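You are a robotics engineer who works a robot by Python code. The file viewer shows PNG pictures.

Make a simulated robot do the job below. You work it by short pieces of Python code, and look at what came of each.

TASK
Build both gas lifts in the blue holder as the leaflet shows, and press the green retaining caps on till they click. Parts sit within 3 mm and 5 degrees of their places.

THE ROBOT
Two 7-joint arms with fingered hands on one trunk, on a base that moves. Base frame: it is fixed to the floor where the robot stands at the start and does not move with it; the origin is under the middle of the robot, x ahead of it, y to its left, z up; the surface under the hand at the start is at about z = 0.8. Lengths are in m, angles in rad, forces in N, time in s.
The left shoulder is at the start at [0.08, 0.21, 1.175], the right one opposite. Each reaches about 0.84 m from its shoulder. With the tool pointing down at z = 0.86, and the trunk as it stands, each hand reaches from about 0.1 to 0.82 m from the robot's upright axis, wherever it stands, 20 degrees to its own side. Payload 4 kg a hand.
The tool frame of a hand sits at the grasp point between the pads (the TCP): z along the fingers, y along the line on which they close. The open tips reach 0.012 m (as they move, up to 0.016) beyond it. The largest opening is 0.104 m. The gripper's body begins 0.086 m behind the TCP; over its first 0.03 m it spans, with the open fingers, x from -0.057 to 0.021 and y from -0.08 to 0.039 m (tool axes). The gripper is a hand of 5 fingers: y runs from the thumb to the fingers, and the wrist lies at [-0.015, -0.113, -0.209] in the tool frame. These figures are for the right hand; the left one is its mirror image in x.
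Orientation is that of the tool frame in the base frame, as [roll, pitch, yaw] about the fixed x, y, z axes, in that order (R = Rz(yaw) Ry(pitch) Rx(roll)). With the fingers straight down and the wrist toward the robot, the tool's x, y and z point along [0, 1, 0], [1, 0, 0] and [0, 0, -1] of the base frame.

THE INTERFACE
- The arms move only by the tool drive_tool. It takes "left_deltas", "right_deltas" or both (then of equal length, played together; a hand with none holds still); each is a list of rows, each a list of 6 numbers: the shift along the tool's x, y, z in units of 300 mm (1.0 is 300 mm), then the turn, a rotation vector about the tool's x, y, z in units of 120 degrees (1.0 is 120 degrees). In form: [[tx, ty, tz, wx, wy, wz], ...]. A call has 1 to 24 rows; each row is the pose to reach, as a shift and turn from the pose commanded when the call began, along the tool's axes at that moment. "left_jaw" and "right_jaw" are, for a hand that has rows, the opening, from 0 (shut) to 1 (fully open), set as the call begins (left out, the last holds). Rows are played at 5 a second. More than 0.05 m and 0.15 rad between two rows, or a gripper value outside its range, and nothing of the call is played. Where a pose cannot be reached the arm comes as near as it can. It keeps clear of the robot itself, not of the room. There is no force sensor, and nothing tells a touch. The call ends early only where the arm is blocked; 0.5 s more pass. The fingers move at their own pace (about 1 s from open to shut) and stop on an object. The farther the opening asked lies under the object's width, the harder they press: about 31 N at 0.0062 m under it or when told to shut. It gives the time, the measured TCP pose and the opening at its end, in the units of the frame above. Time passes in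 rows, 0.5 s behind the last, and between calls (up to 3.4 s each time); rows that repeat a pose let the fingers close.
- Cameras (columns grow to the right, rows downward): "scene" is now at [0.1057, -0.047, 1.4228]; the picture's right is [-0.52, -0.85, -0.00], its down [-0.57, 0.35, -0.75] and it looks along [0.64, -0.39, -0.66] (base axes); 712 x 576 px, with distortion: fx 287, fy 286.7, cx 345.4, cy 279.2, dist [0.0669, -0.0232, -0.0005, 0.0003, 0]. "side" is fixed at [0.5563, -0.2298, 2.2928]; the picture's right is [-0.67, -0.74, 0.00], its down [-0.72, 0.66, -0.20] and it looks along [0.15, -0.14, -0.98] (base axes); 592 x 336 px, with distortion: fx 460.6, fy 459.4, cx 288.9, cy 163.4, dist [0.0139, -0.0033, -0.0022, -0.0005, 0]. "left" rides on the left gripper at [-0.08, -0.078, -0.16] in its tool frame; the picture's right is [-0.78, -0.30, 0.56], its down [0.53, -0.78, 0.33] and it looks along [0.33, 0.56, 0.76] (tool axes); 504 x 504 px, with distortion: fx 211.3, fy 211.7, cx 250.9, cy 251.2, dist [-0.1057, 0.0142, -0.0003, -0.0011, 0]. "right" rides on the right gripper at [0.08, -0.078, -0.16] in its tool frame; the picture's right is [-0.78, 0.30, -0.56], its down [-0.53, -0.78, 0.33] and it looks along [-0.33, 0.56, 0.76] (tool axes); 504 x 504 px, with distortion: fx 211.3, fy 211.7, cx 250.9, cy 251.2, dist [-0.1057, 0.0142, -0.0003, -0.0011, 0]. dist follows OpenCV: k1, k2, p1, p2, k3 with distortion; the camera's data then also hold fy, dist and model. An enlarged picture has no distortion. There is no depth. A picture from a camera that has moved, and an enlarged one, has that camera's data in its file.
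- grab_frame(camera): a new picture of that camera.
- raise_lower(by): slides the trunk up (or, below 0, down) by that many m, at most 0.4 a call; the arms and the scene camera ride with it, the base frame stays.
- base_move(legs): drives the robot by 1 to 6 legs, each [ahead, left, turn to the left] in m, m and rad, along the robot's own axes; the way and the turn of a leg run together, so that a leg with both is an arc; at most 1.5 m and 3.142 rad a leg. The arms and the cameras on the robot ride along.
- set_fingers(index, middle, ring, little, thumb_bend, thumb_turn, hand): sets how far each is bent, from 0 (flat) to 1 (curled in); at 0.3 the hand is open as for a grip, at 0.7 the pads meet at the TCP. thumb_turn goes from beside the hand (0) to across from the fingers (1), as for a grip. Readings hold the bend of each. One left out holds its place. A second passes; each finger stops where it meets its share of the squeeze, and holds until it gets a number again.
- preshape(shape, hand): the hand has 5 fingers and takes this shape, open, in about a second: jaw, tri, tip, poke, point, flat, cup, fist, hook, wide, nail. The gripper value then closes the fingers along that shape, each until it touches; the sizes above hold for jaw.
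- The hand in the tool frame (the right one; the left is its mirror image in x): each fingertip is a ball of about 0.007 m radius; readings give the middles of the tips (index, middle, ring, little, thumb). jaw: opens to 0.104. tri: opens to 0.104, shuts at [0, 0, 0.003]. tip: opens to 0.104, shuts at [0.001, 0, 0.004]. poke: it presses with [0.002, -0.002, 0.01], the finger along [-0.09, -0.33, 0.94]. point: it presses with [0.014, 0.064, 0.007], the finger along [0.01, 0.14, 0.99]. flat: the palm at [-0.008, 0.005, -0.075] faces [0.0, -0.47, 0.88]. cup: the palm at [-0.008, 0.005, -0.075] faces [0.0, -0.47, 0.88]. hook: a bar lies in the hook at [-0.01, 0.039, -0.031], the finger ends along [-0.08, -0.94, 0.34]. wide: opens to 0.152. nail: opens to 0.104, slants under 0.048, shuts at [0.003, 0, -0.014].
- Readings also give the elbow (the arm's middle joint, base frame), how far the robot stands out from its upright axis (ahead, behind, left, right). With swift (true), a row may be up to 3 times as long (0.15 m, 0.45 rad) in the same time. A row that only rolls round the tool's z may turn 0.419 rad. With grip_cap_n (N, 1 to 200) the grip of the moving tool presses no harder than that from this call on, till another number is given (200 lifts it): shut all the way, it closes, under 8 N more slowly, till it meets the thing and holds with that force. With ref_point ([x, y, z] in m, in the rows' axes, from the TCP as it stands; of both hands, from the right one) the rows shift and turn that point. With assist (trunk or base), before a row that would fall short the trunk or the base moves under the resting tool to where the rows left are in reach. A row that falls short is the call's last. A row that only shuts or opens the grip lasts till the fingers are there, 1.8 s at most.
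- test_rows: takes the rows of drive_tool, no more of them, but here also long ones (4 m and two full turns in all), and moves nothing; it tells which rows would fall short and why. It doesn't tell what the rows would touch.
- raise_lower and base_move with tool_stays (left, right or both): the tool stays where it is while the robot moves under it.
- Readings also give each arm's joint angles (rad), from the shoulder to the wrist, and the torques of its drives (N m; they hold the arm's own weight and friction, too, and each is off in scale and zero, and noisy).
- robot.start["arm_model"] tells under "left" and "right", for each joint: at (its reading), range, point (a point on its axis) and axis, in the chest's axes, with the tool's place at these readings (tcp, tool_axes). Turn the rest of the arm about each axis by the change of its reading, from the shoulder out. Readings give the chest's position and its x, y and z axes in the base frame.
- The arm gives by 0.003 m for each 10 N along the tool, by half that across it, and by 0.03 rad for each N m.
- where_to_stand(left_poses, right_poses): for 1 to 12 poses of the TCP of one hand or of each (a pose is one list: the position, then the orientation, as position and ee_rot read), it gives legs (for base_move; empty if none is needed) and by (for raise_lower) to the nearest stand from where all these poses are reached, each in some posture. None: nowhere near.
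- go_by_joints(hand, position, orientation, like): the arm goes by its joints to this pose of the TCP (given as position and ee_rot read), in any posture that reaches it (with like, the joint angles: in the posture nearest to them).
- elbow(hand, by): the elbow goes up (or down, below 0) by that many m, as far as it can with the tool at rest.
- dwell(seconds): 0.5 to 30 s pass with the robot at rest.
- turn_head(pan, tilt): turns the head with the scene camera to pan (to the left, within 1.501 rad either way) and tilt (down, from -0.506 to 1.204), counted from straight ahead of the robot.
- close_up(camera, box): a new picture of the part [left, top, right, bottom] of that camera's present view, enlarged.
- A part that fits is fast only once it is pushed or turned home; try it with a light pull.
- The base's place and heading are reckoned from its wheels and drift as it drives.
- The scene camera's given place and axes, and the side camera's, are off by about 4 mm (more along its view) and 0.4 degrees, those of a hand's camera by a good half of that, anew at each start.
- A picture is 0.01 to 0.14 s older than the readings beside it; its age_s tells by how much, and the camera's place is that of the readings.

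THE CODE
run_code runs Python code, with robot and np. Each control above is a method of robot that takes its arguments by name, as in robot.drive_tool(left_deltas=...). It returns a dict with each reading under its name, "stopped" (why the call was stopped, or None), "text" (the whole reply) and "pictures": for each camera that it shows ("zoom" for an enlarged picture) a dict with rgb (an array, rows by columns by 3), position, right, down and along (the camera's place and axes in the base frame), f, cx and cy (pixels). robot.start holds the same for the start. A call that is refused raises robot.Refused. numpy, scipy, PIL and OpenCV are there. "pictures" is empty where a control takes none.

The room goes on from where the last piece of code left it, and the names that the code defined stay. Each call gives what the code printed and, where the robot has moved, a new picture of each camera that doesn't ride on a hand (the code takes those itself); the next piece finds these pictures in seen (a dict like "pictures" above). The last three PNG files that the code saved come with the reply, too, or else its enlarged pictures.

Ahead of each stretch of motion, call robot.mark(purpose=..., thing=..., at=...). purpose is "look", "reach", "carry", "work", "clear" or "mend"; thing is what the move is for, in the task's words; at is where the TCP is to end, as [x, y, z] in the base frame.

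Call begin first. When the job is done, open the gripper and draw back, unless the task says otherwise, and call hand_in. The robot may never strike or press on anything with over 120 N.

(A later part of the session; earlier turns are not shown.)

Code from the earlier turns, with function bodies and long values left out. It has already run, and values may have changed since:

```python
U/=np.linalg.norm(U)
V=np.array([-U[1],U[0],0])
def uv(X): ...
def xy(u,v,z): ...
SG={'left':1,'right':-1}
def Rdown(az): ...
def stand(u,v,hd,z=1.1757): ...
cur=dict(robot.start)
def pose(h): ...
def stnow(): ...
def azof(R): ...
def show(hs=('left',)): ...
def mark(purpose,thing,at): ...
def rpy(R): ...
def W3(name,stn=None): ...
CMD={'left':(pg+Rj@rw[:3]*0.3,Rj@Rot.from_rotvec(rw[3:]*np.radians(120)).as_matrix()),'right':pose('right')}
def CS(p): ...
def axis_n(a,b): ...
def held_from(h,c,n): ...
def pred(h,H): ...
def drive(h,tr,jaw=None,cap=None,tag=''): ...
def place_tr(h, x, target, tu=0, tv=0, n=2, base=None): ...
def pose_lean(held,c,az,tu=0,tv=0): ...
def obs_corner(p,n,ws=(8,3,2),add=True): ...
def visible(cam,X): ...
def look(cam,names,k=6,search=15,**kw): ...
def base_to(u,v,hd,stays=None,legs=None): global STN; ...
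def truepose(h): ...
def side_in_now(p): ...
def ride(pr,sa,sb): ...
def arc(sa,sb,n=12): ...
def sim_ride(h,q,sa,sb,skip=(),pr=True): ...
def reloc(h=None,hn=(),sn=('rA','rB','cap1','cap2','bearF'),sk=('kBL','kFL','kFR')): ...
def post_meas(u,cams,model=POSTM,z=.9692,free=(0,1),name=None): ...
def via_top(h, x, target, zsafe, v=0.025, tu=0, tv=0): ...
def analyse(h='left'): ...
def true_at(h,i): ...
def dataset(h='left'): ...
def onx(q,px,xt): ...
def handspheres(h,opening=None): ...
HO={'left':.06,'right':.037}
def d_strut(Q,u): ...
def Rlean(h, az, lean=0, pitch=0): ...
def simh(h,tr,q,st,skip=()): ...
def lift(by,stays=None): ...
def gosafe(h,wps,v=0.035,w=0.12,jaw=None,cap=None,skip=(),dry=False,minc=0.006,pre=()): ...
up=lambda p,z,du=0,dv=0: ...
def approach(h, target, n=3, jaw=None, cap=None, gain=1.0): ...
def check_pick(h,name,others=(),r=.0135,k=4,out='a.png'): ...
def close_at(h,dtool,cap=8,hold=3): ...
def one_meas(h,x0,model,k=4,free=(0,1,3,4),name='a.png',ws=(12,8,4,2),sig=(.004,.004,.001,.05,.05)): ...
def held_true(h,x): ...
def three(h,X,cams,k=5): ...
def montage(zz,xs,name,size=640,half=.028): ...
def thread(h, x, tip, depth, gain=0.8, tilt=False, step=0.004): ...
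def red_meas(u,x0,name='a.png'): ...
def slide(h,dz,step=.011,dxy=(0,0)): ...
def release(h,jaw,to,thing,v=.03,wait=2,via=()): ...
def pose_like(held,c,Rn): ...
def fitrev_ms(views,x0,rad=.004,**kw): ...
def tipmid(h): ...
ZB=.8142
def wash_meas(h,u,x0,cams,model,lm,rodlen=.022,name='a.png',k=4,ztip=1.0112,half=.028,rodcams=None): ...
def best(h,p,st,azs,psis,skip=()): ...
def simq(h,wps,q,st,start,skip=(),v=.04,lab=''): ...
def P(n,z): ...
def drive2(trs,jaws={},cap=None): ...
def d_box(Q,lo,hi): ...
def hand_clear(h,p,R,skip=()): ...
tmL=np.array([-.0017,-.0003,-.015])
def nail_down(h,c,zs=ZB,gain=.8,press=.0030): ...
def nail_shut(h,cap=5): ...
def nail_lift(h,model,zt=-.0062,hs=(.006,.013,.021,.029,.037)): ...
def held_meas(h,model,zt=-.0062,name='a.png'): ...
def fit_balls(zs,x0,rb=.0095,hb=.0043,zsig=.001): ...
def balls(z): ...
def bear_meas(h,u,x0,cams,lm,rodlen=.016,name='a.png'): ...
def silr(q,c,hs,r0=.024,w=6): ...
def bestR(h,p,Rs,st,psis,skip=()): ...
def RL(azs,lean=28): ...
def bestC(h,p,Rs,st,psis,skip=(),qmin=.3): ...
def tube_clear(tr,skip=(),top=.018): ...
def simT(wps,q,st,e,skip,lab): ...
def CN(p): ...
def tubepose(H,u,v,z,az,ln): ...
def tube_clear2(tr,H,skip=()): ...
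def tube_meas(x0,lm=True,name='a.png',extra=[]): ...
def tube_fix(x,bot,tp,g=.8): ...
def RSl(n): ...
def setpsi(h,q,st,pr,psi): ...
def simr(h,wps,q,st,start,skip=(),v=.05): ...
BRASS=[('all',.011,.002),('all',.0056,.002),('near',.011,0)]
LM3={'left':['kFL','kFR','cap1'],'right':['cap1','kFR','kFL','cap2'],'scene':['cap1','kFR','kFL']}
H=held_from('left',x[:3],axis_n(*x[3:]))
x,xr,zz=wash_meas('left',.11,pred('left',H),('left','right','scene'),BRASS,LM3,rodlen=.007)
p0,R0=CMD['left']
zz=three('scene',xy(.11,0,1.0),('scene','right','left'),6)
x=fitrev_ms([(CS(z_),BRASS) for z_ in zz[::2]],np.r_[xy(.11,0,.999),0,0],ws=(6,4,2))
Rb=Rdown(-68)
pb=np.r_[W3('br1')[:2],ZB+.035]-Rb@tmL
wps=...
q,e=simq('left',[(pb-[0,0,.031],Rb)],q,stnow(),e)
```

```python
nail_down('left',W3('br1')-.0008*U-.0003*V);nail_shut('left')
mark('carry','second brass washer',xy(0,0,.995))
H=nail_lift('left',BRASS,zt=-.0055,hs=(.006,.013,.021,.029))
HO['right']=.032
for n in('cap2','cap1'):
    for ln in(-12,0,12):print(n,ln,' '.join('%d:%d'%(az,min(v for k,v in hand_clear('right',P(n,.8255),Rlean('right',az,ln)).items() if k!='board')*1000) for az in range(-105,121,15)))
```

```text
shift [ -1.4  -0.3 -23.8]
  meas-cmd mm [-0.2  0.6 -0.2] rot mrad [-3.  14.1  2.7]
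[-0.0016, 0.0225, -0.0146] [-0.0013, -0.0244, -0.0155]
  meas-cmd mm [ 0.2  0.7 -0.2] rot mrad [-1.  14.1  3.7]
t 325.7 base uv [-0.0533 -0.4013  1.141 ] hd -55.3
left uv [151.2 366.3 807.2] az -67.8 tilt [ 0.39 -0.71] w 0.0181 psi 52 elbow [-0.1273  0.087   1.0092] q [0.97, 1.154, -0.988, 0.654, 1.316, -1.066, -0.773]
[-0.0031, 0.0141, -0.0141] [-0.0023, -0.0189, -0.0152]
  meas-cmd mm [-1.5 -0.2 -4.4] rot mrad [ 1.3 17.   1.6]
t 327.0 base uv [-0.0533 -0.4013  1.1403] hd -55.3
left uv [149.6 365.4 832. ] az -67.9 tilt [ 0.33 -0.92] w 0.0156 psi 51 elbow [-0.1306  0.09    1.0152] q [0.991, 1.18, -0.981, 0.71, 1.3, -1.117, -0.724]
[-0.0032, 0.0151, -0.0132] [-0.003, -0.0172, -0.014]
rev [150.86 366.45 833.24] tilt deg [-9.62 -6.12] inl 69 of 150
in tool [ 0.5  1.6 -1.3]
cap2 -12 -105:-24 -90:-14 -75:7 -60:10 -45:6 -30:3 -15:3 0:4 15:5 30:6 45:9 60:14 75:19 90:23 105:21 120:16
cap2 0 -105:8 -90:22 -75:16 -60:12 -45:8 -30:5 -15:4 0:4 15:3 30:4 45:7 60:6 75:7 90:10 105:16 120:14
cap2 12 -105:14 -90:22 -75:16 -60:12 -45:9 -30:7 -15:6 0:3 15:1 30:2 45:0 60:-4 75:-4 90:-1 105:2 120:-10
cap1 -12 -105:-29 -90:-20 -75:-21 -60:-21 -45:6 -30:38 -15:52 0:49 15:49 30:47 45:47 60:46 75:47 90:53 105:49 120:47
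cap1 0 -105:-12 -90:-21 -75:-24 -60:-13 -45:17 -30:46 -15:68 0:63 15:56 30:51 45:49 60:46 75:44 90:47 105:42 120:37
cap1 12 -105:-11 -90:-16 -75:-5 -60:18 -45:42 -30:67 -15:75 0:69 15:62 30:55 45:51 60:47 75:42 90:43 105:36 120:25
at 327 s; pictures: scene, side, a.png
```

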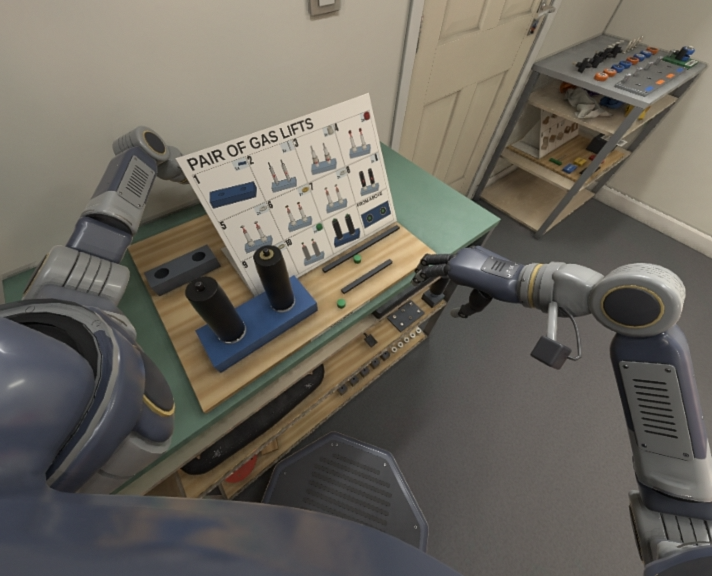

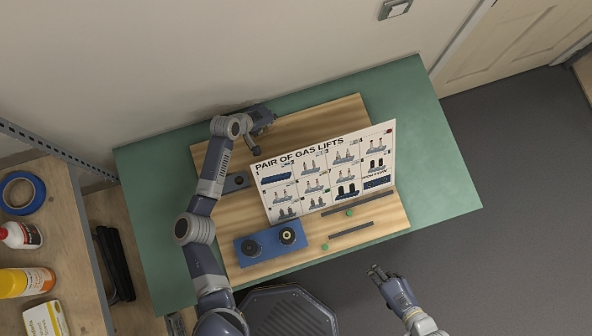

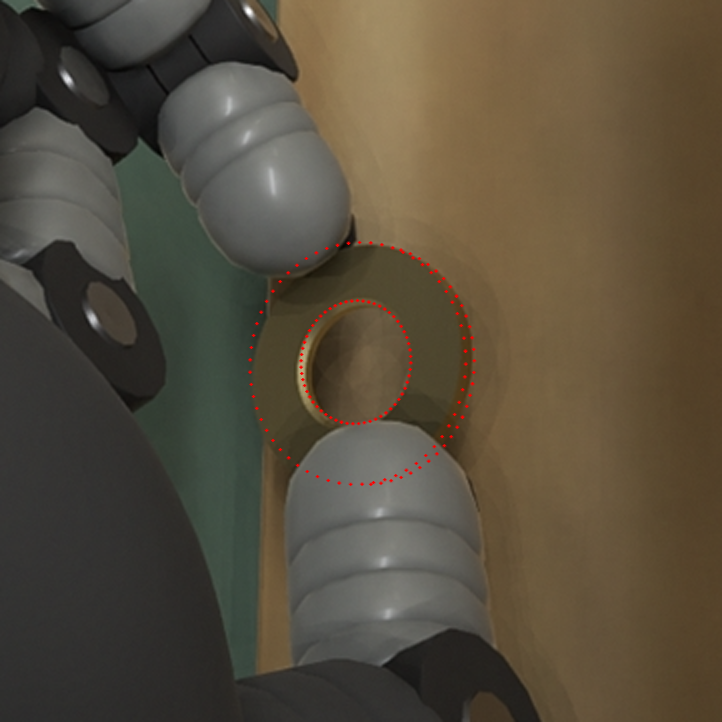

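```python
H=(np.array([-.003,-.0003,-.0062]),np.array([0,0,-1.]));sa=stnow();Rb=CMD['left'][1]
ex=(xy(-.02,.275,.915),Rdown(-76))
q0,e0=simq('left',[(up(pb,.02,-.04,-.003),Rb),(xy(.045,.345,.875),Rb),ex],np.array(cur['left_joint angles']),sa,CMD['left'],lab='out')
qr=np.array(cur['right_joint angles'])
for S,z_ in[((.22,-.43,-18),1.26),((.25,-.45,-25),1.26),((.2,-.45,-28),1.26),((.27,-.42,-15),1.26),((.25,-.45,-25),1.3)]:
    s1_=sa[:3]+(z_,);sb=stand(*S,z_);print(S,z_);sim_ride('left',q0,sa,s1_,pr=False);sim_ride('left',q0,s1_,sb,pr=False);sim_ride('right',qr,s1_,sb,pr=False);e=ride(e0,sa,sb);print('   ',np.round(uv(e[0]),3),round(azof(e[1])),np.round(uv(ride(CMD['right'],sa,sb)[0]),3))
    for azp in(-50,):
        q,e2=simq('left',[(xy(0,0,1.014),Rdown(azp)),(xy(0,0,.995),Rdown(azp))],q0,sb,e,('A',),lab='to A')
    e=ride(CMD['right'],sa,sb);q=qr
    for n,Rg,u,azp in(('cap2',Rlean('right',88,-12),0,65),('cap1',Rdown(55),.11,55)):
        q,e=simq('right',[(P(n,.90)-.02*V,Rg),(P(n,.86),Rg),(P(n,.825),Rg)],q,sb,e,lab=n);Rp=Rlean('right',azp,-12 if n=='cap2' else 0)
        q,e=simq('right',[(P(n,.88),Rg),(xy(.2,-.03,1.0),Rp),(xy(u+.06,-.01,1.04),Rp),(xy(u,0,1.03),Rp),(xy(u,0,1.0),Rp)],q,sb,e,('A' if u==0 else 'B',),lab='  place')
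        q,e=simq('right',[(xy(u,0,1.04),Rp),(xy(.2,-.04,1.03),Rp)],q,sb,e,('A' if u==0 else 'B',),lab='  off')
```

```text
out rows 8 err 0.000 lim j0 0.31 psi 47 {'leaf': 43, 'wall': 39, 'hleaf': 43, 'hwall': 39}
(0.22, -0.43, -18) 1.26
left ride {'leaf': 0.076, 'shelf': 0.052, 'table': 0.086}
left ride {'leaf': 0.076, 'shelf': 0.051}
right ride {}
    [-0.164  0.128  1.035] -39 [ 0.397 -0.051  1.059]
   to A rows 8 err 0.000 lim j0 0.02 psi 40 {'B': 48, 'hB': 48}
   cap2 rows 12 err 0.000 lim j3 0.56 psi 50 {'leaf': 22, 'hleaf': 22}
     place rows 14 err 0.000 lim j5 0.68 psi 59 {'leaf': 34, 'B': 10, 'hleaf': 34, 'hB': 10}
     off rows 8 err 0.000 lim j5 0.63 psi 53 {'B': 23, 'hB': 23}
   cap1 rows 8 err 0.000 lim j5 0.63 psi 41 {'B': 48, 'hB': 48}
     place rows 10 err 0.000 lim j5 0.64 psi 53 {'A': 47, 'hA': 47}
     off rows 5 err 0.000 lim j5 0.60 psi 50 {}
(0.25, -0.45, -25) 1.26
left ride {'leaf': 0.076, 'shelf': 0.052, 'table': 0.086}
left ride {'leaf': 0.073, 'shelf': 0.052}
right ride {}
    [-0.063  0.151  1.035] -46 [ 0.472 -0.096  1.059]
   to A rows 7 err 0.000 lim j0 0.02 psi 26 {'B': 48, 'hB': 48}
   cap2 rows 13 err 0.000 lim j3 0.56 psi 54 {'leaf': 22, 'hleaf': 22}
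     place rows 14 err 0.000 lim j3 0.65 psi 63 {'leaf': 34, 'B': 10, 'body': 22, 'hleaf': 34, 'hB': 10}
     off rows 8 err 0.000 lim j3 0.67 psi 59 {'B': 23, 'body': 23, 'hB': 23}
   cap1 rows 8 err 0.000 lim j5 0.76 psi 51 {'B': 48, 'hB': 48}
     place rows 10 err 0.000 lim j5 0.77 psi 58 {'A': 47, 'hA': 47}
     off rows 5 err 0.000 lim j5 0.73 psi 56 {}
(0.2, -0.45, -28) 1.26
left ride {'leaf': 0.076, 'shelf': 0.052, 'table': 0.086}
left ride {'leaf': 0.076, 'shelf': 0.052}
right ride {}
    [-0.081  0.166  1.035] -49 [ 0.44  -0.108  1.059]
   to A rows 7 err 0.000 lim j0 0.00 psi 23 {'B': 48, 'hB': 48}
   cap2 rows 13 err 0.000 lim j3 0.57 psi 54 {'leaf': 22, 'hleaf': 22}
     place rows 14 err 0.000 lim j5 0.81 psi 64 {'leaf': 34, 'B': 10, 'body': 44, 'hleaf': 34, 'hB': 10}
     off rows 8 err 0.000 lim j5 0.76 psi 59 {'B': 23, 'body': 45, 'hB': 23}
   cap1 rows 8 err 0.000 lim j5 0.76 psi 51 {'B': 48, 'hB': 48}
     place rows 10 err 0.000 lim j5 0.76 psi 59 {'A': 47, 'hA': 47}
     off rows 5 err 0.000 lim j5 0.72 psi 56 {}
(0.27, -0.42, -15) 1.26
left ride {'leaf': 0.076, 'shelf': 0.052, 'table': 0.086}
left ride {'leaf': 0.076, 'shelf': 0.052}
right ride {}
    [-0.142  0.117  1.035] -36 [ 0.427 -0.033  1.059]
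   to A rows 7 err 0.000 lim j0 0.01 psi 41 {'B': 48, 'hB': 48}
   cap2 rows 11 err 0.000 lim j3 0.55 psi 49 {'leaf': 22, 'hleaf': 22}
     place rows 14 err 0.000 lim j5 0.66 psi 59 {'leaf': 34, 'B': 10, 'body': 46, 'hleaf': 34, 'hB': 10}
     off rows 8 err 0.000 lim j5 0.60 psi 53 {'B': 23, 'body': 47, 'hB': 23}
   cap1 rows 8 err 0.000 lim j5 0.60 psi 40 {'B': 48, 'body': 48, 'hB': 48}
     place rows 10 err 0.000 lim j5 0.63 psi 52 {'A': 47, 'hA': 47}
     off rows 5 err 0.000 lim j5 0.58 psi 49 {}
(0.25, -0.45, -25) 1.3
left ride {'leaf': 0.076, 'shelf': 0.052, 'table': 0.086}
left ride {'leaf': 0.077, 'shelf': 0.052}
right ride {}
    [-0.063  0.151  1.075] -46 [ 0.472 -0.096  1.099]
   to A rows 7 err 0.000 lim j0 0.00 psi 20 {'B': 48, 'hB': 48}
   cap2 rows 13 err 0.000 lim j3 0.56 psi 53 {'leaf': 22, 'hleaf': 22}
     place rows 14 err 0.000 lim j3 0.61 psi 62 {'leaf': 34, 'B': 10, 'body': 16, 'hleaf': 34, 'hB': 10}
     off rows 8 err 0.000 lim j3 0.64 psi 57 {'B': 23, 'body': 19, 'hB': 23}
   cap1 rows 8 err 0.000 lim j5 0.82 psi 49 {'B': 48, 'hB': 48}
     place rows 10 err 0.000 lim j5 0.83 psi 57 {'A': 47, 'hA': 47}
     off rows 5 err 0.000 lim j5 0.79 psi 54 {}
at 327 s; pictures: none, as the robot has not moved
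```

```python
ex2=(xy(-.015,.16,.97),Rdown(-88))
q1,e1=simq('left',[(up(pb,.02,-.04,-.003),Rb),(xy(.045,.345,.875),Rb),(xy(-.02,.275,.915),Rdown(-78)),ex2],np.array(cur['left_joint angles']),sa,CMD['left'],lab='out')
ex3=(xy(.055,.065,1.014),Rdown(-95))
q2,e2=simq('left',[(up(pb,.02,-.04,-.003),Rb),(xy(.045,.345,.875),Rb),(xy(-.02,.275,.915),Rdown(-78)),ex2,ex3],np.array(cur['left_joint angles']),sa,CMD['left'],lab='out')
for nm,qq,ee,S,z_ in[('low',setpsi('left',q0,sa,e0,30),e0,(.2,-.45,-26),1.26),('low',setpsi('left',q0,sa,e0,30),e0,(.22,-.44,-22),1.26),('e0',q0,e0,(.28,-.45,-8),1.26),('e1',q1,e1,(.22,-.45,-8),1.26),('e2',q2,e2,(.2,-.45,-5),1.22),('e2',q2,e2,(.2,-.48,-12),1.22),('e1',q1,e1,(.25,-.48,-10),1.22)]:
    s1_=sa[:3]+(z_,);sb=stand(*S,z_);print(nm,S,z_);sim_ride('left',qq,sa,s1_,pr=False);sim_ride('left',qq,s1_,sb,pr=False);e=ride(ee,sa,sb);print('   ',np.round(uv(e[0]),3),round(azof(e[1])))
    for azp in(-35,-55):
        q,e_=simq('left',[(xy(0,0,1.014),Rdown(azp)),(xy(0,0,.995),Rdown(azp))],qq,sb,e,('A',),lab='to A %d'%azp)
```

```text
out rows 11 err 0.000 lim j0 0.18 psi 45 {'leaf': 34, 'shelf': 29, 'wall': 39, 'hleaf': 34, 'hwall': 39}
   out rows 14 err 0.000 lim j0 0.18 psi 48 {'leaf': 29, 'shelf': 29, 'wall': 39, 'B': 33, 'A': 41, 'hleaf': 29, 'hwall': 39, 'hB': 33, 'hA': 41}
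low (0.2, -0.45, -26) 1.26
left ride {'leaf': 0.076, 'shelf': 0.1, 'table': 0.048}
left ride {'leaf': 0.076, 'shelf': 0.1}
    [-0.102  0.156  1.035] -47
   to A -35 rows 7 err 0.000 lim j5 0.11 psi 15 {}
   to A -55 rows 7 err 0.000 lim j5 0.06 psi 19 {'B': 46, 'hB': 46}
low (0.22, -0.44, -22) 1.26
left ride {'leaf': 0.076, 'shelf': 0.1, 'table': 0.048}
left ride {'leaf': 0.076, 'shelf': 0.1}
    [-0.124  0.143  1.035] -43
   to A -35 rows 7 err 0.000 lim j5 0.12 psi 16 {}
   to A -55 rows 7 err 0.000 lim j5 0.06 psi 21 {'B': 46, 'hB': 46}
e0 (0.28, -0.45, -8) 1.26
left ride {'leaf': 0.076, 'shelf': 0.052, 'table': 0.086}
left ride {'leaf': 0.076, 'shelf': 0.047}
    [-0.195  0.033  1.035] -29
   to A -35 rows 8 err 0.000 lim j0 0.27 psi 44 {}
   to A -55 rows 8 err 0.000 lim j0 0.30 psi 46 {'B': 46, 'hB': 46}
e1 (0.22, -0.45, -8) 1.26
left ride {'leaf': 0.033, 'shelf': 0.029, 'table': 0.081}
left ride {'leaf': 0.056, 'shelf': 0.014}
    [-0.167 -0.041  1.09 ] -41
   to A -35 rows 8 err 0.000 lim j0 0.20 psi 46 {}
   to A -55 rows 8 err 0.000 lim j0 0.21 psi 47 {'B': 46, 'hB': 46}
e2 (0.2, -0.45, -5) 1.22
left ride {'leaf': 0.061, 'shelf': 0.054, 'B': 0.033, 'A': 0.041}
left ride {'shelf': 0.008, 'B': 0.091, 'A': 0.083}
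    [-0.09  -0.069  1.094] -45
   to A -35 rows 6 err 0.000 lim j5 0.32 psi 54 {'shelf': 46}
   to A -55 rows 6 err 0.000 lim j5 0.31 psi 52 {'shelf': 46, 'B': 46, 'hB': 46}
e2 (0.2, -0.48, -12) 1.22
left ride {'leaf': 0.061, 'shelf': 0.054, 'B': 0.033, 'A': 0.041}
left ride {'shelf': 0.026, 'B': 0.091, 'A': 0.082}
    [-0.041 -0.066  1.094] -52
   to A -35 rows 6 err 0.000 lim j5 0.32 psi 52 {}
   to A -55 rows 5 err 0.000 lim j5 0.32 psi 50 {'B': 46, 'hB': 46}
e1 (0.25, -0.48, -10) 1.22
left ride {'leaf': 0.033, 'shelf': 0.029, 'table': 0.081}
left ride {'leaf': 0.044, 'shelf': 0.023, 'A': 0.071}
    [-0.122 -0.058  1.05 ] -43
   to A -35 rows 6 err 0.000 lim j0 0.21 psi 49 {}
   to A -55 rows 6 err 0.000 lim j0 0.23 psi 49 {'B': 46, 'hB': 46}
at 327 s; pictures: none, as the robot has not moved
```

```python
for S,z_ in[((.31,-.46,-12),1.26),((.29,-.47,-12),1.25)]:
    s1_=sa[:3]+(z_,);sb=stand(*S,z_);print(S,z_);sim_ride('left',q0,s1_,sb);sim_ride('right',qr,s1_,sb,pr=False);e=ride(e0,sa,sb);print('   ',np.round(uv(e[0]),3),round(azof(e[1])),np.round(uv(ride(CMD['right'],sa,sb)[0]),3))
    q,e_=simq('left',[(xy(0,0,1.014),Rdown(-45)),(xy(0,0,.995),Rdown(-45))],q0,sb,e,('A',),lab='to A')
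    e=ride(CMD['right'],sa,sb);q=qr
    for n,Rg,u,azp in(('cap2',Rlean('right',88,-12),.11,70),('cap1',Rdown(55),0,55)):
        q,e=simq('right',[(P(n,.90)-.02*V,Rg),(P(n,.86),Rg),(P(n,.825),Rg)],q,sb,e,lab=n);Rp=Rlean('right',azp,-12 if n=='cap2' else 0)
        q,e=simq('right',[(P(n,.88),Rg),(xy(.21,-.04,1.01),Rp),(xy(u+.06,-.01,1.045),Rp),(xy(u,0,1.03),Rp),(xy(u,0,1.0),Rp)],q,sb,e,('A' if u==0 else 'B',),lab='  place');print(q)
        q,e=simq('right',[(xy(u,0,1.04),Rp),(xy(.2,-.04,1.03),Rp)],q,sb,e,('A' if u==0 else 'B',),lab='  off')
```

```text
(0.31, -0.46, -12) 1.26
[[-0.02   0.275  1.035 -0.053 -0.401]
 [-0.052  0.242  1.035  0.008 -0.432]
 [-0.079  0.205  1.035  0.073 -0.455]
 [-0.101  0.165  1.035  0.14  -0.468]
 [-0.117  0.122  1.035  0.208 -0.472]
 [-0.13   0.055  1.035  0.31  -0.46 ]]
left ride {'leaf': 0.076, 'shelf': 0.052}
right ride {}
    [-0.13   0.055  1.035] -33 [ 0.446 -0.065  1.059]
   to A rows 6 err 0.000 lim j0 0.20 psi 44 {'B': 50, 'hB': 50}
   cap2 rows 11 err 0.000 lim j3 0.56 psi 52 {'leaf': 22, 'hleaf': 22}
     place rows 12 err 0.000 lim j5 0.74 psi 59 {'leaf': 33, 'A': 43, 'hleaf': 33, 'hA': 43}
[-0.4376  1.2001 -1.1529  1.1144  0.8646 -1.1034 -0.0497]
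     off rows 5 err 0.000 lim j5 0.72 psi 57 {}
   cap1 rows 8 err 0.000 lim j5 0.72 psi 47 {'B': 47, 'hB': 47}
     place rows 13 err 0.000 lim j3 0.46 psi 57 {'B': 23, 'body': 29, 'hB': 23}
[-0.8551  1.3508 -1.0307  0.493   0.918  -0.9765  0.1258]
     off rows 8 err 0.000 lim j3 0.47 psi 53 {'B': 24, 'body': 31, 'hB': 24}
(0.29, -0.47, -12) 1.25
[[-0.02   0.275  1.025 -0.053 -0.401]
 [-0.056  0.242  1.025  0.004 -0.433]
 [-0.087  0.204  1.025  0.064 -0.456]
 [-0.113  0.162  1.025  0.128 -0.471]
 [-0.132  0.116  1.025  0.193 -0.478]
 [-0.15   0.045  1.025  0.29  -0.47 ]]
left ride {'leaf': 0.078, 'shelf': 0.051}
right ride {}
    [-0.15   0.045  1.025] -33 [ 0.426 -0.075  1.049]
   to A rows 6 err 0.000 lim j0 0.26 psi 45 {'B': 50, 'hB': 50}
   cap2 rows 11 err 0.000 lim j3 0.57 psi 52 {'leaf': 22, 'hleaf': 22}
     place rows 12 err 0.000 lim j5 0.73 psi 59 {'leaf': 33, 'A': 43, 'hleaf': 33, 'hA': 43}
[-0.3765  1.2139 -1.1571  1.1509  0.9032 -1.1209 -0.0805]
     off rows 5 err 0.000 lim j5 0.71 psi 57 {}
   cap1 rows 8 err 0.000 lim j5 0.71 psi 48 {'B': 47, 'hB': 47}
     place rows 13 err 0.000 lim j3 0.55 psi 58 {'B': 23, 'body': 43, 'hB': 23}
[-0.777   1.3473 -1.0508  0.5837  0.9379 -1.0137  0.1271]
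     off rows 8 err 0.000 lim j3 0.56 psi 54 {'B': 24, 'body': 45, 'hB': 24}
at 327 s; pictures: none, as the robot has not moved
```

```python
S5=(.28,-.465,-11)
gosafe('left',[(up(pb,.02,-.04,-.003),Rb),(xy(.045,.345,.875),Rb),ex],v=.034)
sa=stnow();s1_=sa[:3]+(1.255,);sb=stand(*S5,1.255)
for h in SG:q=np.array(cur[h+'_joint angles']);sim_ride(h,q,sa,s1_,pr=False);sim_ride(h,q,s1_,sb,pr=False)
lift(1.255-sa[3]);base_to(*S5)
reloc('left',('kFL','kBL','rA'),sn=('rA','rB','cap1','cap2'));show(('left','right'));print(cur['left_fingertips'][0],cur['left_fingertips'][4])
held_meas('left',BRASS,-.006);
```

```text
rows 9 err 0.0000 lim 0.31 psi 47 q [ 1.56  1.11 -0.97  1.34  1.4  -1.53 -0.78] {'leaf': 0.044, 'shelf': 0.052, 'wall': 0.039, 'A': 0.06}
      hand {'wall': 39}
  meas-cmd mm [-1.6  1.5 -2.1] rot mrad [ 4.4 15.5  5.2]
t 329.3 base uv [-0.0533 -0.4013  1.1416] hd -55.3
left uv [-21.6 276.5 912.9] az -75.7 tilt [ 0.14 -0.91] w 0.0156 psi 48 elbow [-0.2735  0.0241  1.001 ] q [1.566, 1.115, -0.984, 1.323, 1.428, -1.515, -0.778]
left ride {'leaf': 0.077, 'shelf': 0.05, 'table': 0.09}
left ride {'leaf': 0.077, 'shelf': 0.047}
right ride {}
right ride {}
left meas-cmd [-1.1  2.2 -5.8]
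right meas-cmd [-0.6  0.7 -0.3]
t 334.1 base uv [ 0.2792 -0.4658  1.2542] hd -10.2
left uv [-178.4   40.7 1024.8] az -30.6 tilt [ 0.9 -0.5] w 0.0151 psi 49 elbow [-0.1771 -0.316   1.1128] q [1.566, 1.117, -0.986, 1.325, 1.428, -1.517, -0.777]
right uv [ 401.5  -64.9 1052.7] az 57.7 tilt [-16.62  10.24] w 0.0713 psi 37 elbow [ 0.6795 -0.3545  1.0229] q [0.93, 0.717, -1.114, 2.032, 1.297, -1.316, -0.449]
left meas-cmd [-2.1  5.4 -3.6] [-10.7  14.5   5.2]
right meas-cmd [-1.8  1.7  0.3] [ 2.5  3.4 -0.6]
scene rA off mm [-8.16  0.01] d 29.10 inl 1.00 
scene rB off mm [-8.26  0.83] d 29.01 inl 0.81 
scene cap1 off mm [-5.62  2.31] d 18.39 inl 0.90 
scene cap2 off mm [-6.15  3.28] d 18.39 inl 0.77 
BA n 643 rms px 0.18 frame [ 0.6548 -0.1605 -0.4187] sd [0.6649 0.8048 1.2525]
  out ('right', 55) kFR [ 0.0792 -1.9798]
  out ('right', 64) kBR [-2.5547 -0.6938]
scene kBL no edges
scene kFL off mm [-0.34  0.35] 20 20 
scene kFR off mm [-0.16  0.26] 20 20 
left kFL off mm [0.04 0.48] 20 20 
left kBL off mm [0.22 0.68] 20 20 
left rA off mm [0.55 0.75] d 29.13 inl 1.00 
BA n 648 rms px 0.18 frame [ 0.655  -0.1607 -0.4194] sd [0.5738 0.6572 1.1169]
('scene', 148) [-0.    0.11  0.22 -0.15  0.21  0.37]
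('left', 148) true-given (tool axes) [ 2.6 -1.3  0.2] true cam in read tool [ -79.   -78.9 -160.5] rot [-0.6 -0.1 -0.6]
  out ('right', 55) kFR [ 0.0776 -1.9804]
  out ('right', 64) kBR [-2.5638 -0.6982]
t 334.1 base uv [ 0.2814 -0.4685  1.2542] hd -10.7
left uv [-172.    41.7 1024.8] az -31.1 tilt [ 0.9 -0.5] w 0.0151 psi 49 elbow [-0.1736 -0.315   1.1128] q [1.566, 1.117, -0.986, 1.325, 1.428, -1.517, -0.777]
right uv [ 407.   -68.6 1052.7] az 57.2 tilt [-16.54  10.37] w 0.0713 psi 37 elbow [ 0.6826 -0.3605  1.0229] q [0.93, 0.717, -1.114, 2.032, 1.297, -1.316, -0.449]
[-0.002, 0.0142, -0.0129] [-0.0023, -0.0162, -0.0148]
rev [-170.1    39.05 1030.4 ] tilt deg [0.92 1.46] inl 69 of 150
in tool [-1.5 -0.6 -4.7]
at 334 s; pictures: scene, side, a.png
```

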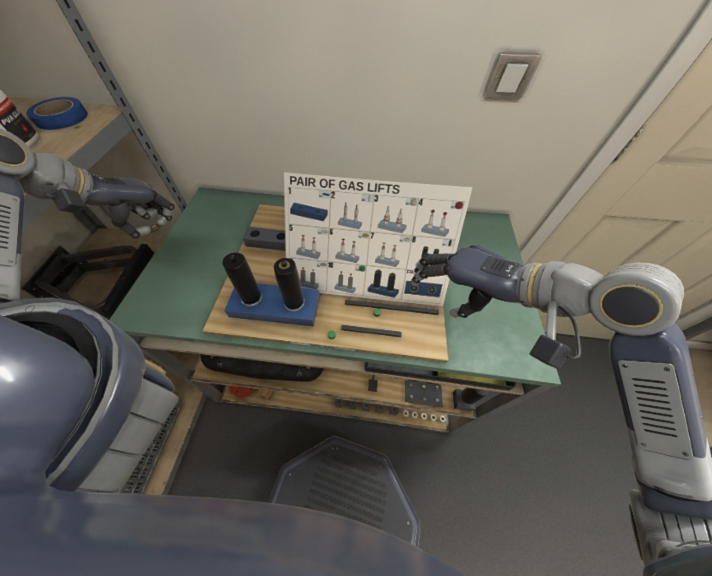

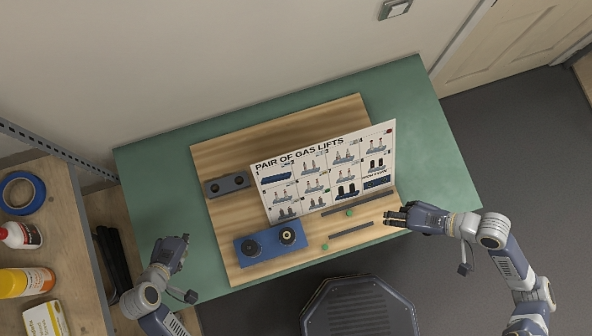

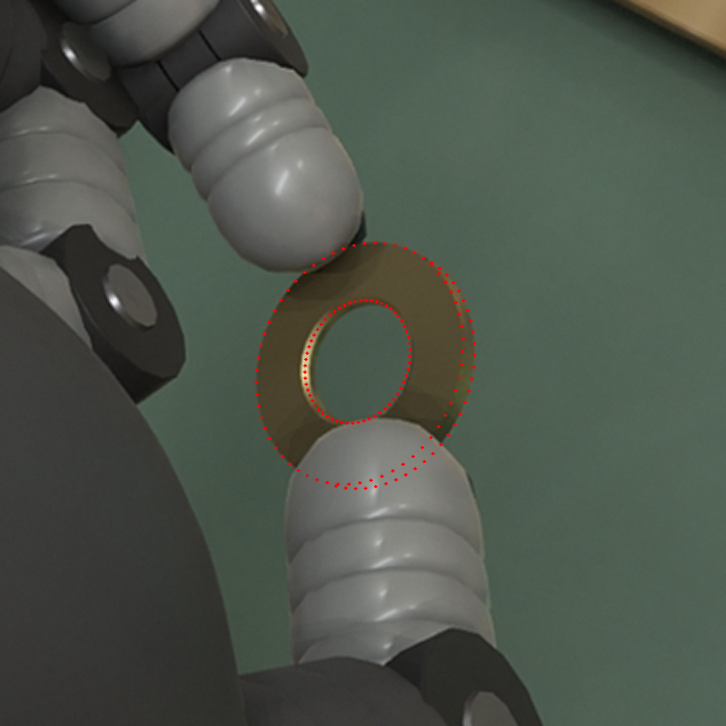

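```python
CMD['left']=pose('left');CMD['right']=(pose('right')[0]+.001*V,CMD['right'][1])
H=(np.array([-.002,-.0004,-.0056]),np.array([0,0,-1.]))
pe,Re=pose_lean(H,xy(-.0002,0,1.0205),-45)
gosafe('left',[(up(pe,.008,-.05,.012),Re),(pe,Re)],v=.034,skip=('A',))
LM5={'left':['kFL','kBL','rA'],'right':['cap1','kFR','kFL'],'scene':['cap1','kFR','kFL','rA']}
x,xr,zz=wash_meas('left',0,pred('left',H),('left','right','scene'),BRASS,LM5,rodlen=.011)
```

```text
rows 7 err 0.0000 lim 0.31 psi 47 q [ 1.56  0.95 -1.13  1.81  1.35 -1.53 -0.55] {'B': 0.057}
      hand {}
  meas-cmd mm [-1.9 -3.6  1.1] rot mrad [ 6.2  2.4 -2. ]
t 336.0 base uv [ 0.2815 -0.4685  1.2542] hd -10.7
left uv [  -3.2   -1.9 1016. ] az -45.1 tilt [-0.27 -0.27] w 0.0151 psi 47 elbow [-0.1468 -0.3255  1.0689] q [1.573, 0.939, -1.127, 1.843, 1.356, -1.545, -0.541]
left kFL off mm [0.45 0.85] 20 20 
left kBL off mm [0.23 0.78] 20 17 
rA fail
right cap1 off mm [ 0.57 -0.93] d 18.53 inl 0.91 
right kFR off mm [ 0.24 -1.08] 20 20 
right kFL off mm [-0.1  -1.59] 15 20 
scene cap1 off mm [-0.19  0.13] d 18.40 inl 0.90 
scene kFR off mm [-0.24  0.06] 20 20 
scene kFL off mm [-0.35 -0.01] 20 20 
scene rA off mm [-0.24  0.01] d 29.01 inl 0.87 
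BA n 657 rms px 0.18 frame [ 0.655  -0.1607 -0.4189] sd [0.457  0.4921 0.9804]
  out ('right', 55) kFR [ 0.0912 -1.9746]
  out ('right', 64) kBR [-2.5897 -0.696 ]
rev [  -1.93   -4.09 1022.17] tilt deg [1.13 3.33] inl 229 of 450
rev [  -0.64   -0.03 1011.2 ] tilt deg [0. 0.] inl 107 of 264
at 336 s; pictures: scene, side, a.png
```

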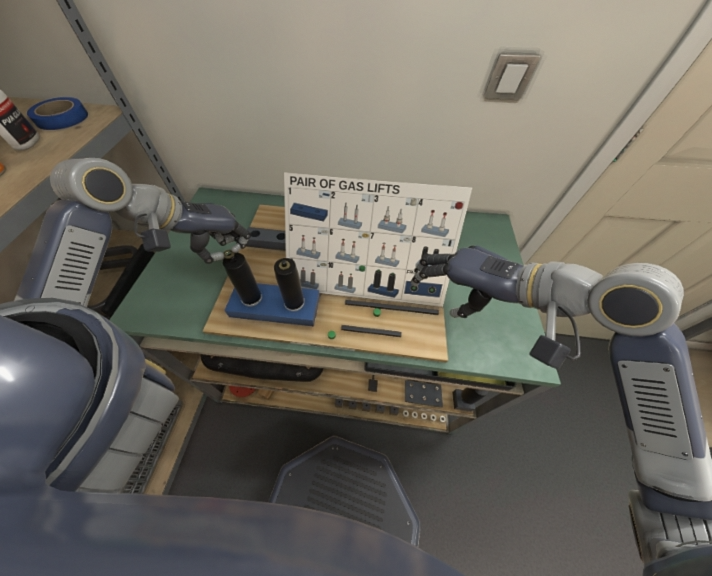

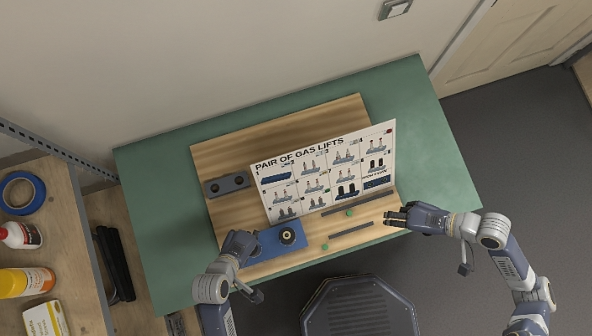

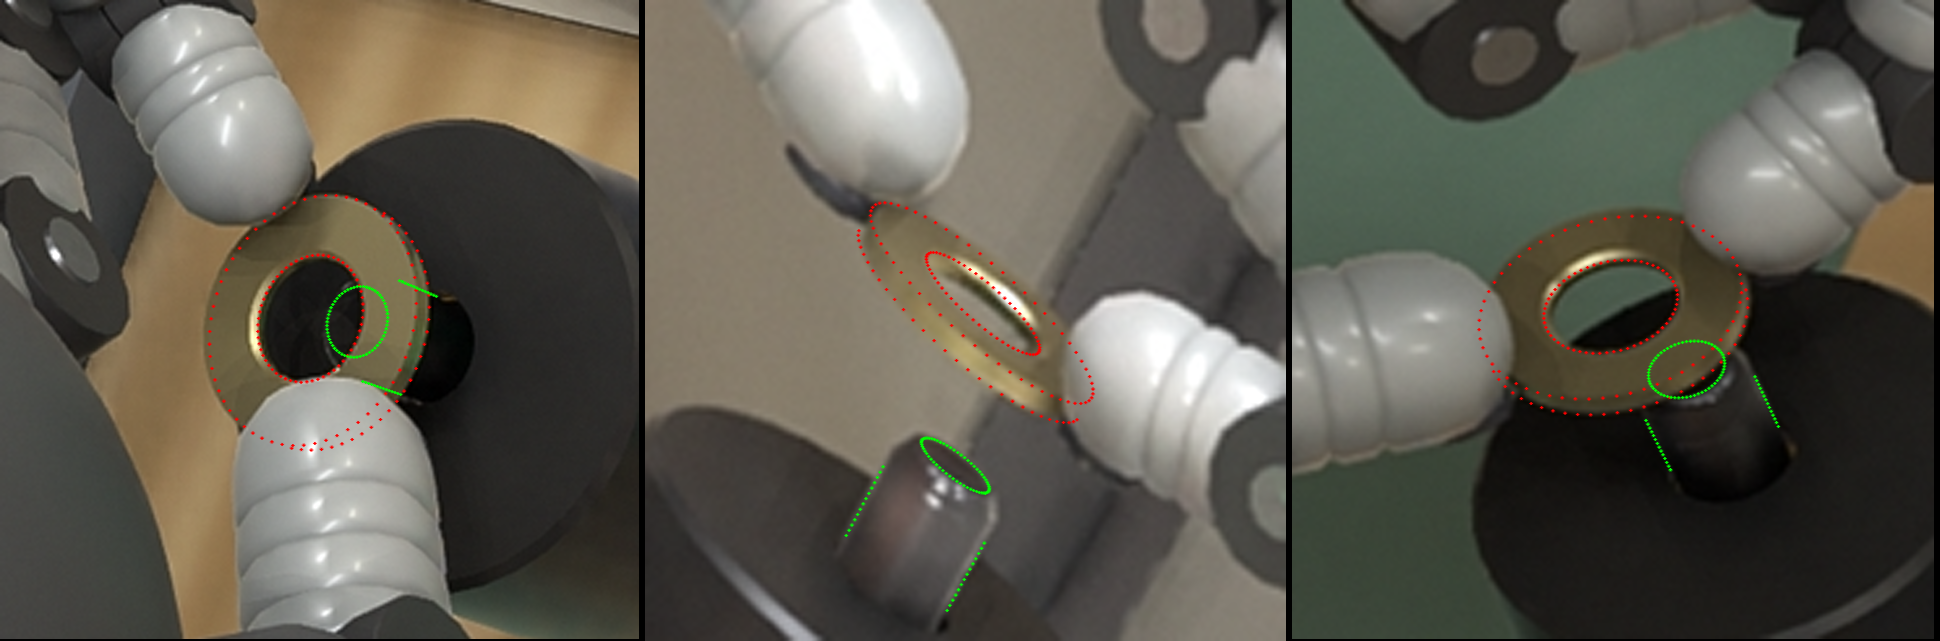

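```python
import inspect
print(x, xr, LM5, BRASS)
show(('left','right'))
```

```text
[ 0.652  -0.1573  1.0222  0.0197  0.058 ] [ 0.6552 -0.1601  1.0112  0.      0.    ] {'left': ['kFL', 'kBL', 'rA'], 'right': ['cap1', 'kFR', 'kFL'], 'scene': ['cap1', 'kFR', 'kFL', 'rA']} [('all', 0.011, 0.002), ('all', 0.0056, 0.002), ('near', 0.011, 0)]
t 336.0 base uv [ 0.2812 -0.4686  1.2542] hd -10.7
left uv [  -3.3   -1.9 1016. ] az -45.1 tilt [-0.27 -0.27] w 0.0151 psi 47 elbow [-0.1471 -0.3254  1.0689] q [1.573, 0.939, -1.127, 1.843, 1.356, -1.545, -0.541]
right uv [ 406.5  -69.3 1053. ] az 57.2 tilt [-16.53  10.38] w 0.0713 psi 37 elbow [ 0.6823 -0.3608  1.0229] q [0.932, 0.716, -1.115, 2.032, 1.295, -1.316, -0.45]
at 336 s; pictures: none, as the robot has not moved
```

```python
H=held_from('left',x[:3],axis_n(*x[3:]))
tgt=np.r_[x[:2]+(xr[:2]-x[:2])*.8,xr[2]+.004]
drive('left',place_tr('left',x,tgt,np.degrees(np.arctan(x[3]))*.5,np.degrees(np.arctan(x[4]))*.5,2));show(('left',))
LM5['left']=['kFL','kBL']
x,xr,zz=wash_meas('left',0,pred('left',H),('left','right','scene'),BRASS,LM5,rodlen=.007)
```

```text
meas-cmd mm [ 0.2 -1.4  0.9] rot mrad [ 4.7  1.3 -0.1]
t 336.7 base uv [ 0.2812 -0.4686  1.2542] hd -10.7
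left uv [  -0.1    3.7 1009. ] az -45.0 tilt [0.35 1.48] w 0.0151 psi 46 elbow [-0.1401 -0.3274  1.0627] q [1.585, 0.902, -1.141, 1.847, 1.33, -1.511, -0.572]
left kFL off mm [0.49 1.24] 20 20 
left kBL off mm [0.36 1.42] 19 20 
right cap1 off mm [ 0.51 -0.91] d 18.53 inl 0.91 
right kFR off mm [ 0.22 -1.02] 20 20 
right kFL off mm [-0.06 -1.37] 15 20 
scene cap1 off mm [-0.37  0.07] d 18.41 inl 0.89 
scene kFR off mm [-0.4   0.04] 20 20 
scene kFL off mm [-0.54  0.06] 20 20 
scene rA off mm [-0.36  0.12] d 29.02 inl 0.77 
BA n 666 rms px 0.18 frame [ 0.655  -0.1608 -0.4188] sd [0.4122 0.4324 0.9299]
  out ('right', 55) kFR [ 0.1005 -1.9707]
  out ('right', 64) kBR [-2.6072 -0.6929]
rev [   0.97    0.1  1014.15] tilt deg [0.69 2.11] inl 257 of 450
rev [  -0.45    0.26 1011.2 ] tilt deg [0. 0.] inl 84 of 264
at 337 s; pictures: scene, side, a.png
```

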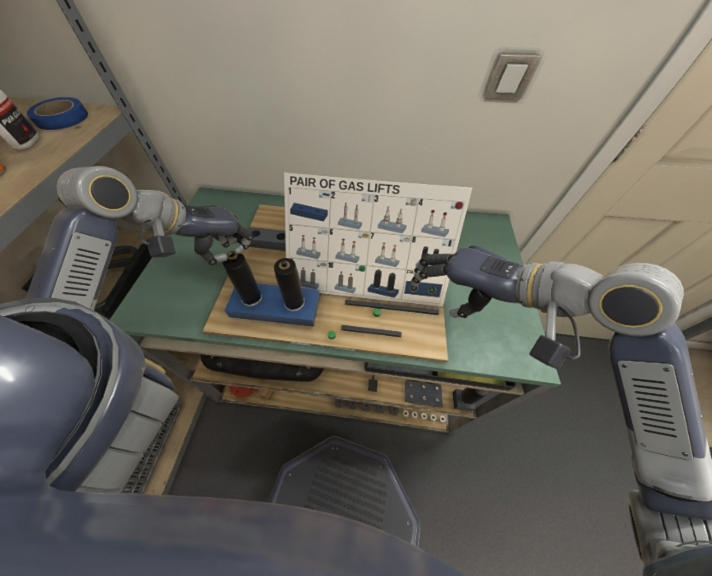

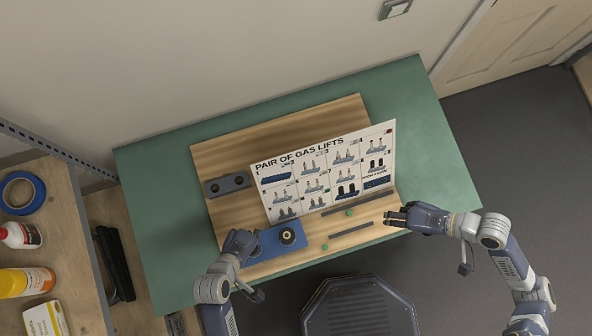

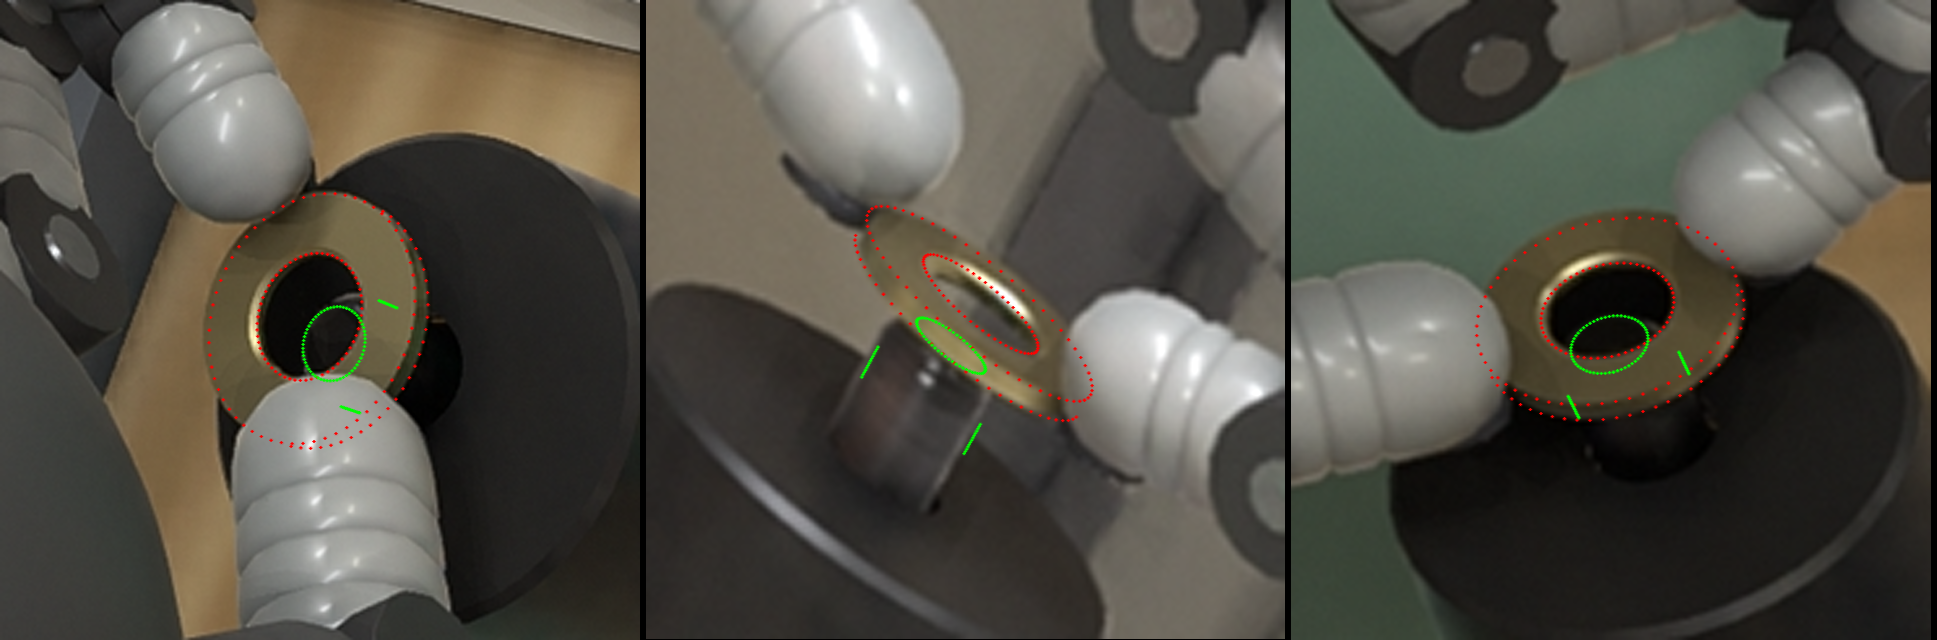

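```python
H=held_from('left',x[:3],axis_n(*x[3:]))
thread('left',x,xr[:3],.009,gain=.7)
x,xr,zz=wash_meas('left',0,pred('left',H),('left','right','scene'),BRASS,LM5,rodlen=.007)
```

```text
meas-cmd mm [ 1.1 -0.6  0.5] rot mrad [ 5.4 -0.5  1.9]
t 338.0 base uv [ 0.2811 -0.4687  1.2542] hd -10.7
left uv [ -0.3   4.6 996.7] az -44.9 tilt [0.27 1.56] w 0.0139 psi 45 elbow [-0.1382 -0.3314  1.0524] q [1.597, 0.873, -1.162, 1.836, 1.306, -1.496, -0.599]
left kFL off mm [0.85 1.44] 20 20 
left kBL off mm [0.75 1.3 ] 20 20 
right cap1 off mm [ 0.41 -0.96] d 18.52 inl 0.90 
right kFR off mm [ 0.14 -1.05] 20 20 
right kFL off mm [-0.13 -1.37] 15 20 
scene cap1 off mm [-0.35 -0.  ] d 18.41 inl 0.89 
scene kFR off mm [-0.36 -0.03] 20 20 
scene kFL off mm [-0.52  0.04] 20 20 
scene rA off mm [-0.36  0.09] d 29.03 inl 0.83 
BA n 675 rms px 0.18 frame [ 0.655  -0.1609 -0.4188] sd [0.3876 0.4006 0.9033]
  out ('right', 55) kFR [ 0.1087 -1.9654]
  out ('right', 64) kBR [-2.6259 -0.6939]
rev [   1.31    0.44 1002.28] tilt deg [ 0.59 -2.45] inl 223 of 450
rev [   0.75    0.35 1011.2 ] tilt deg [0. 0.] inl 112 of 264
at 338 s; pictures: scene, side, a.png
```

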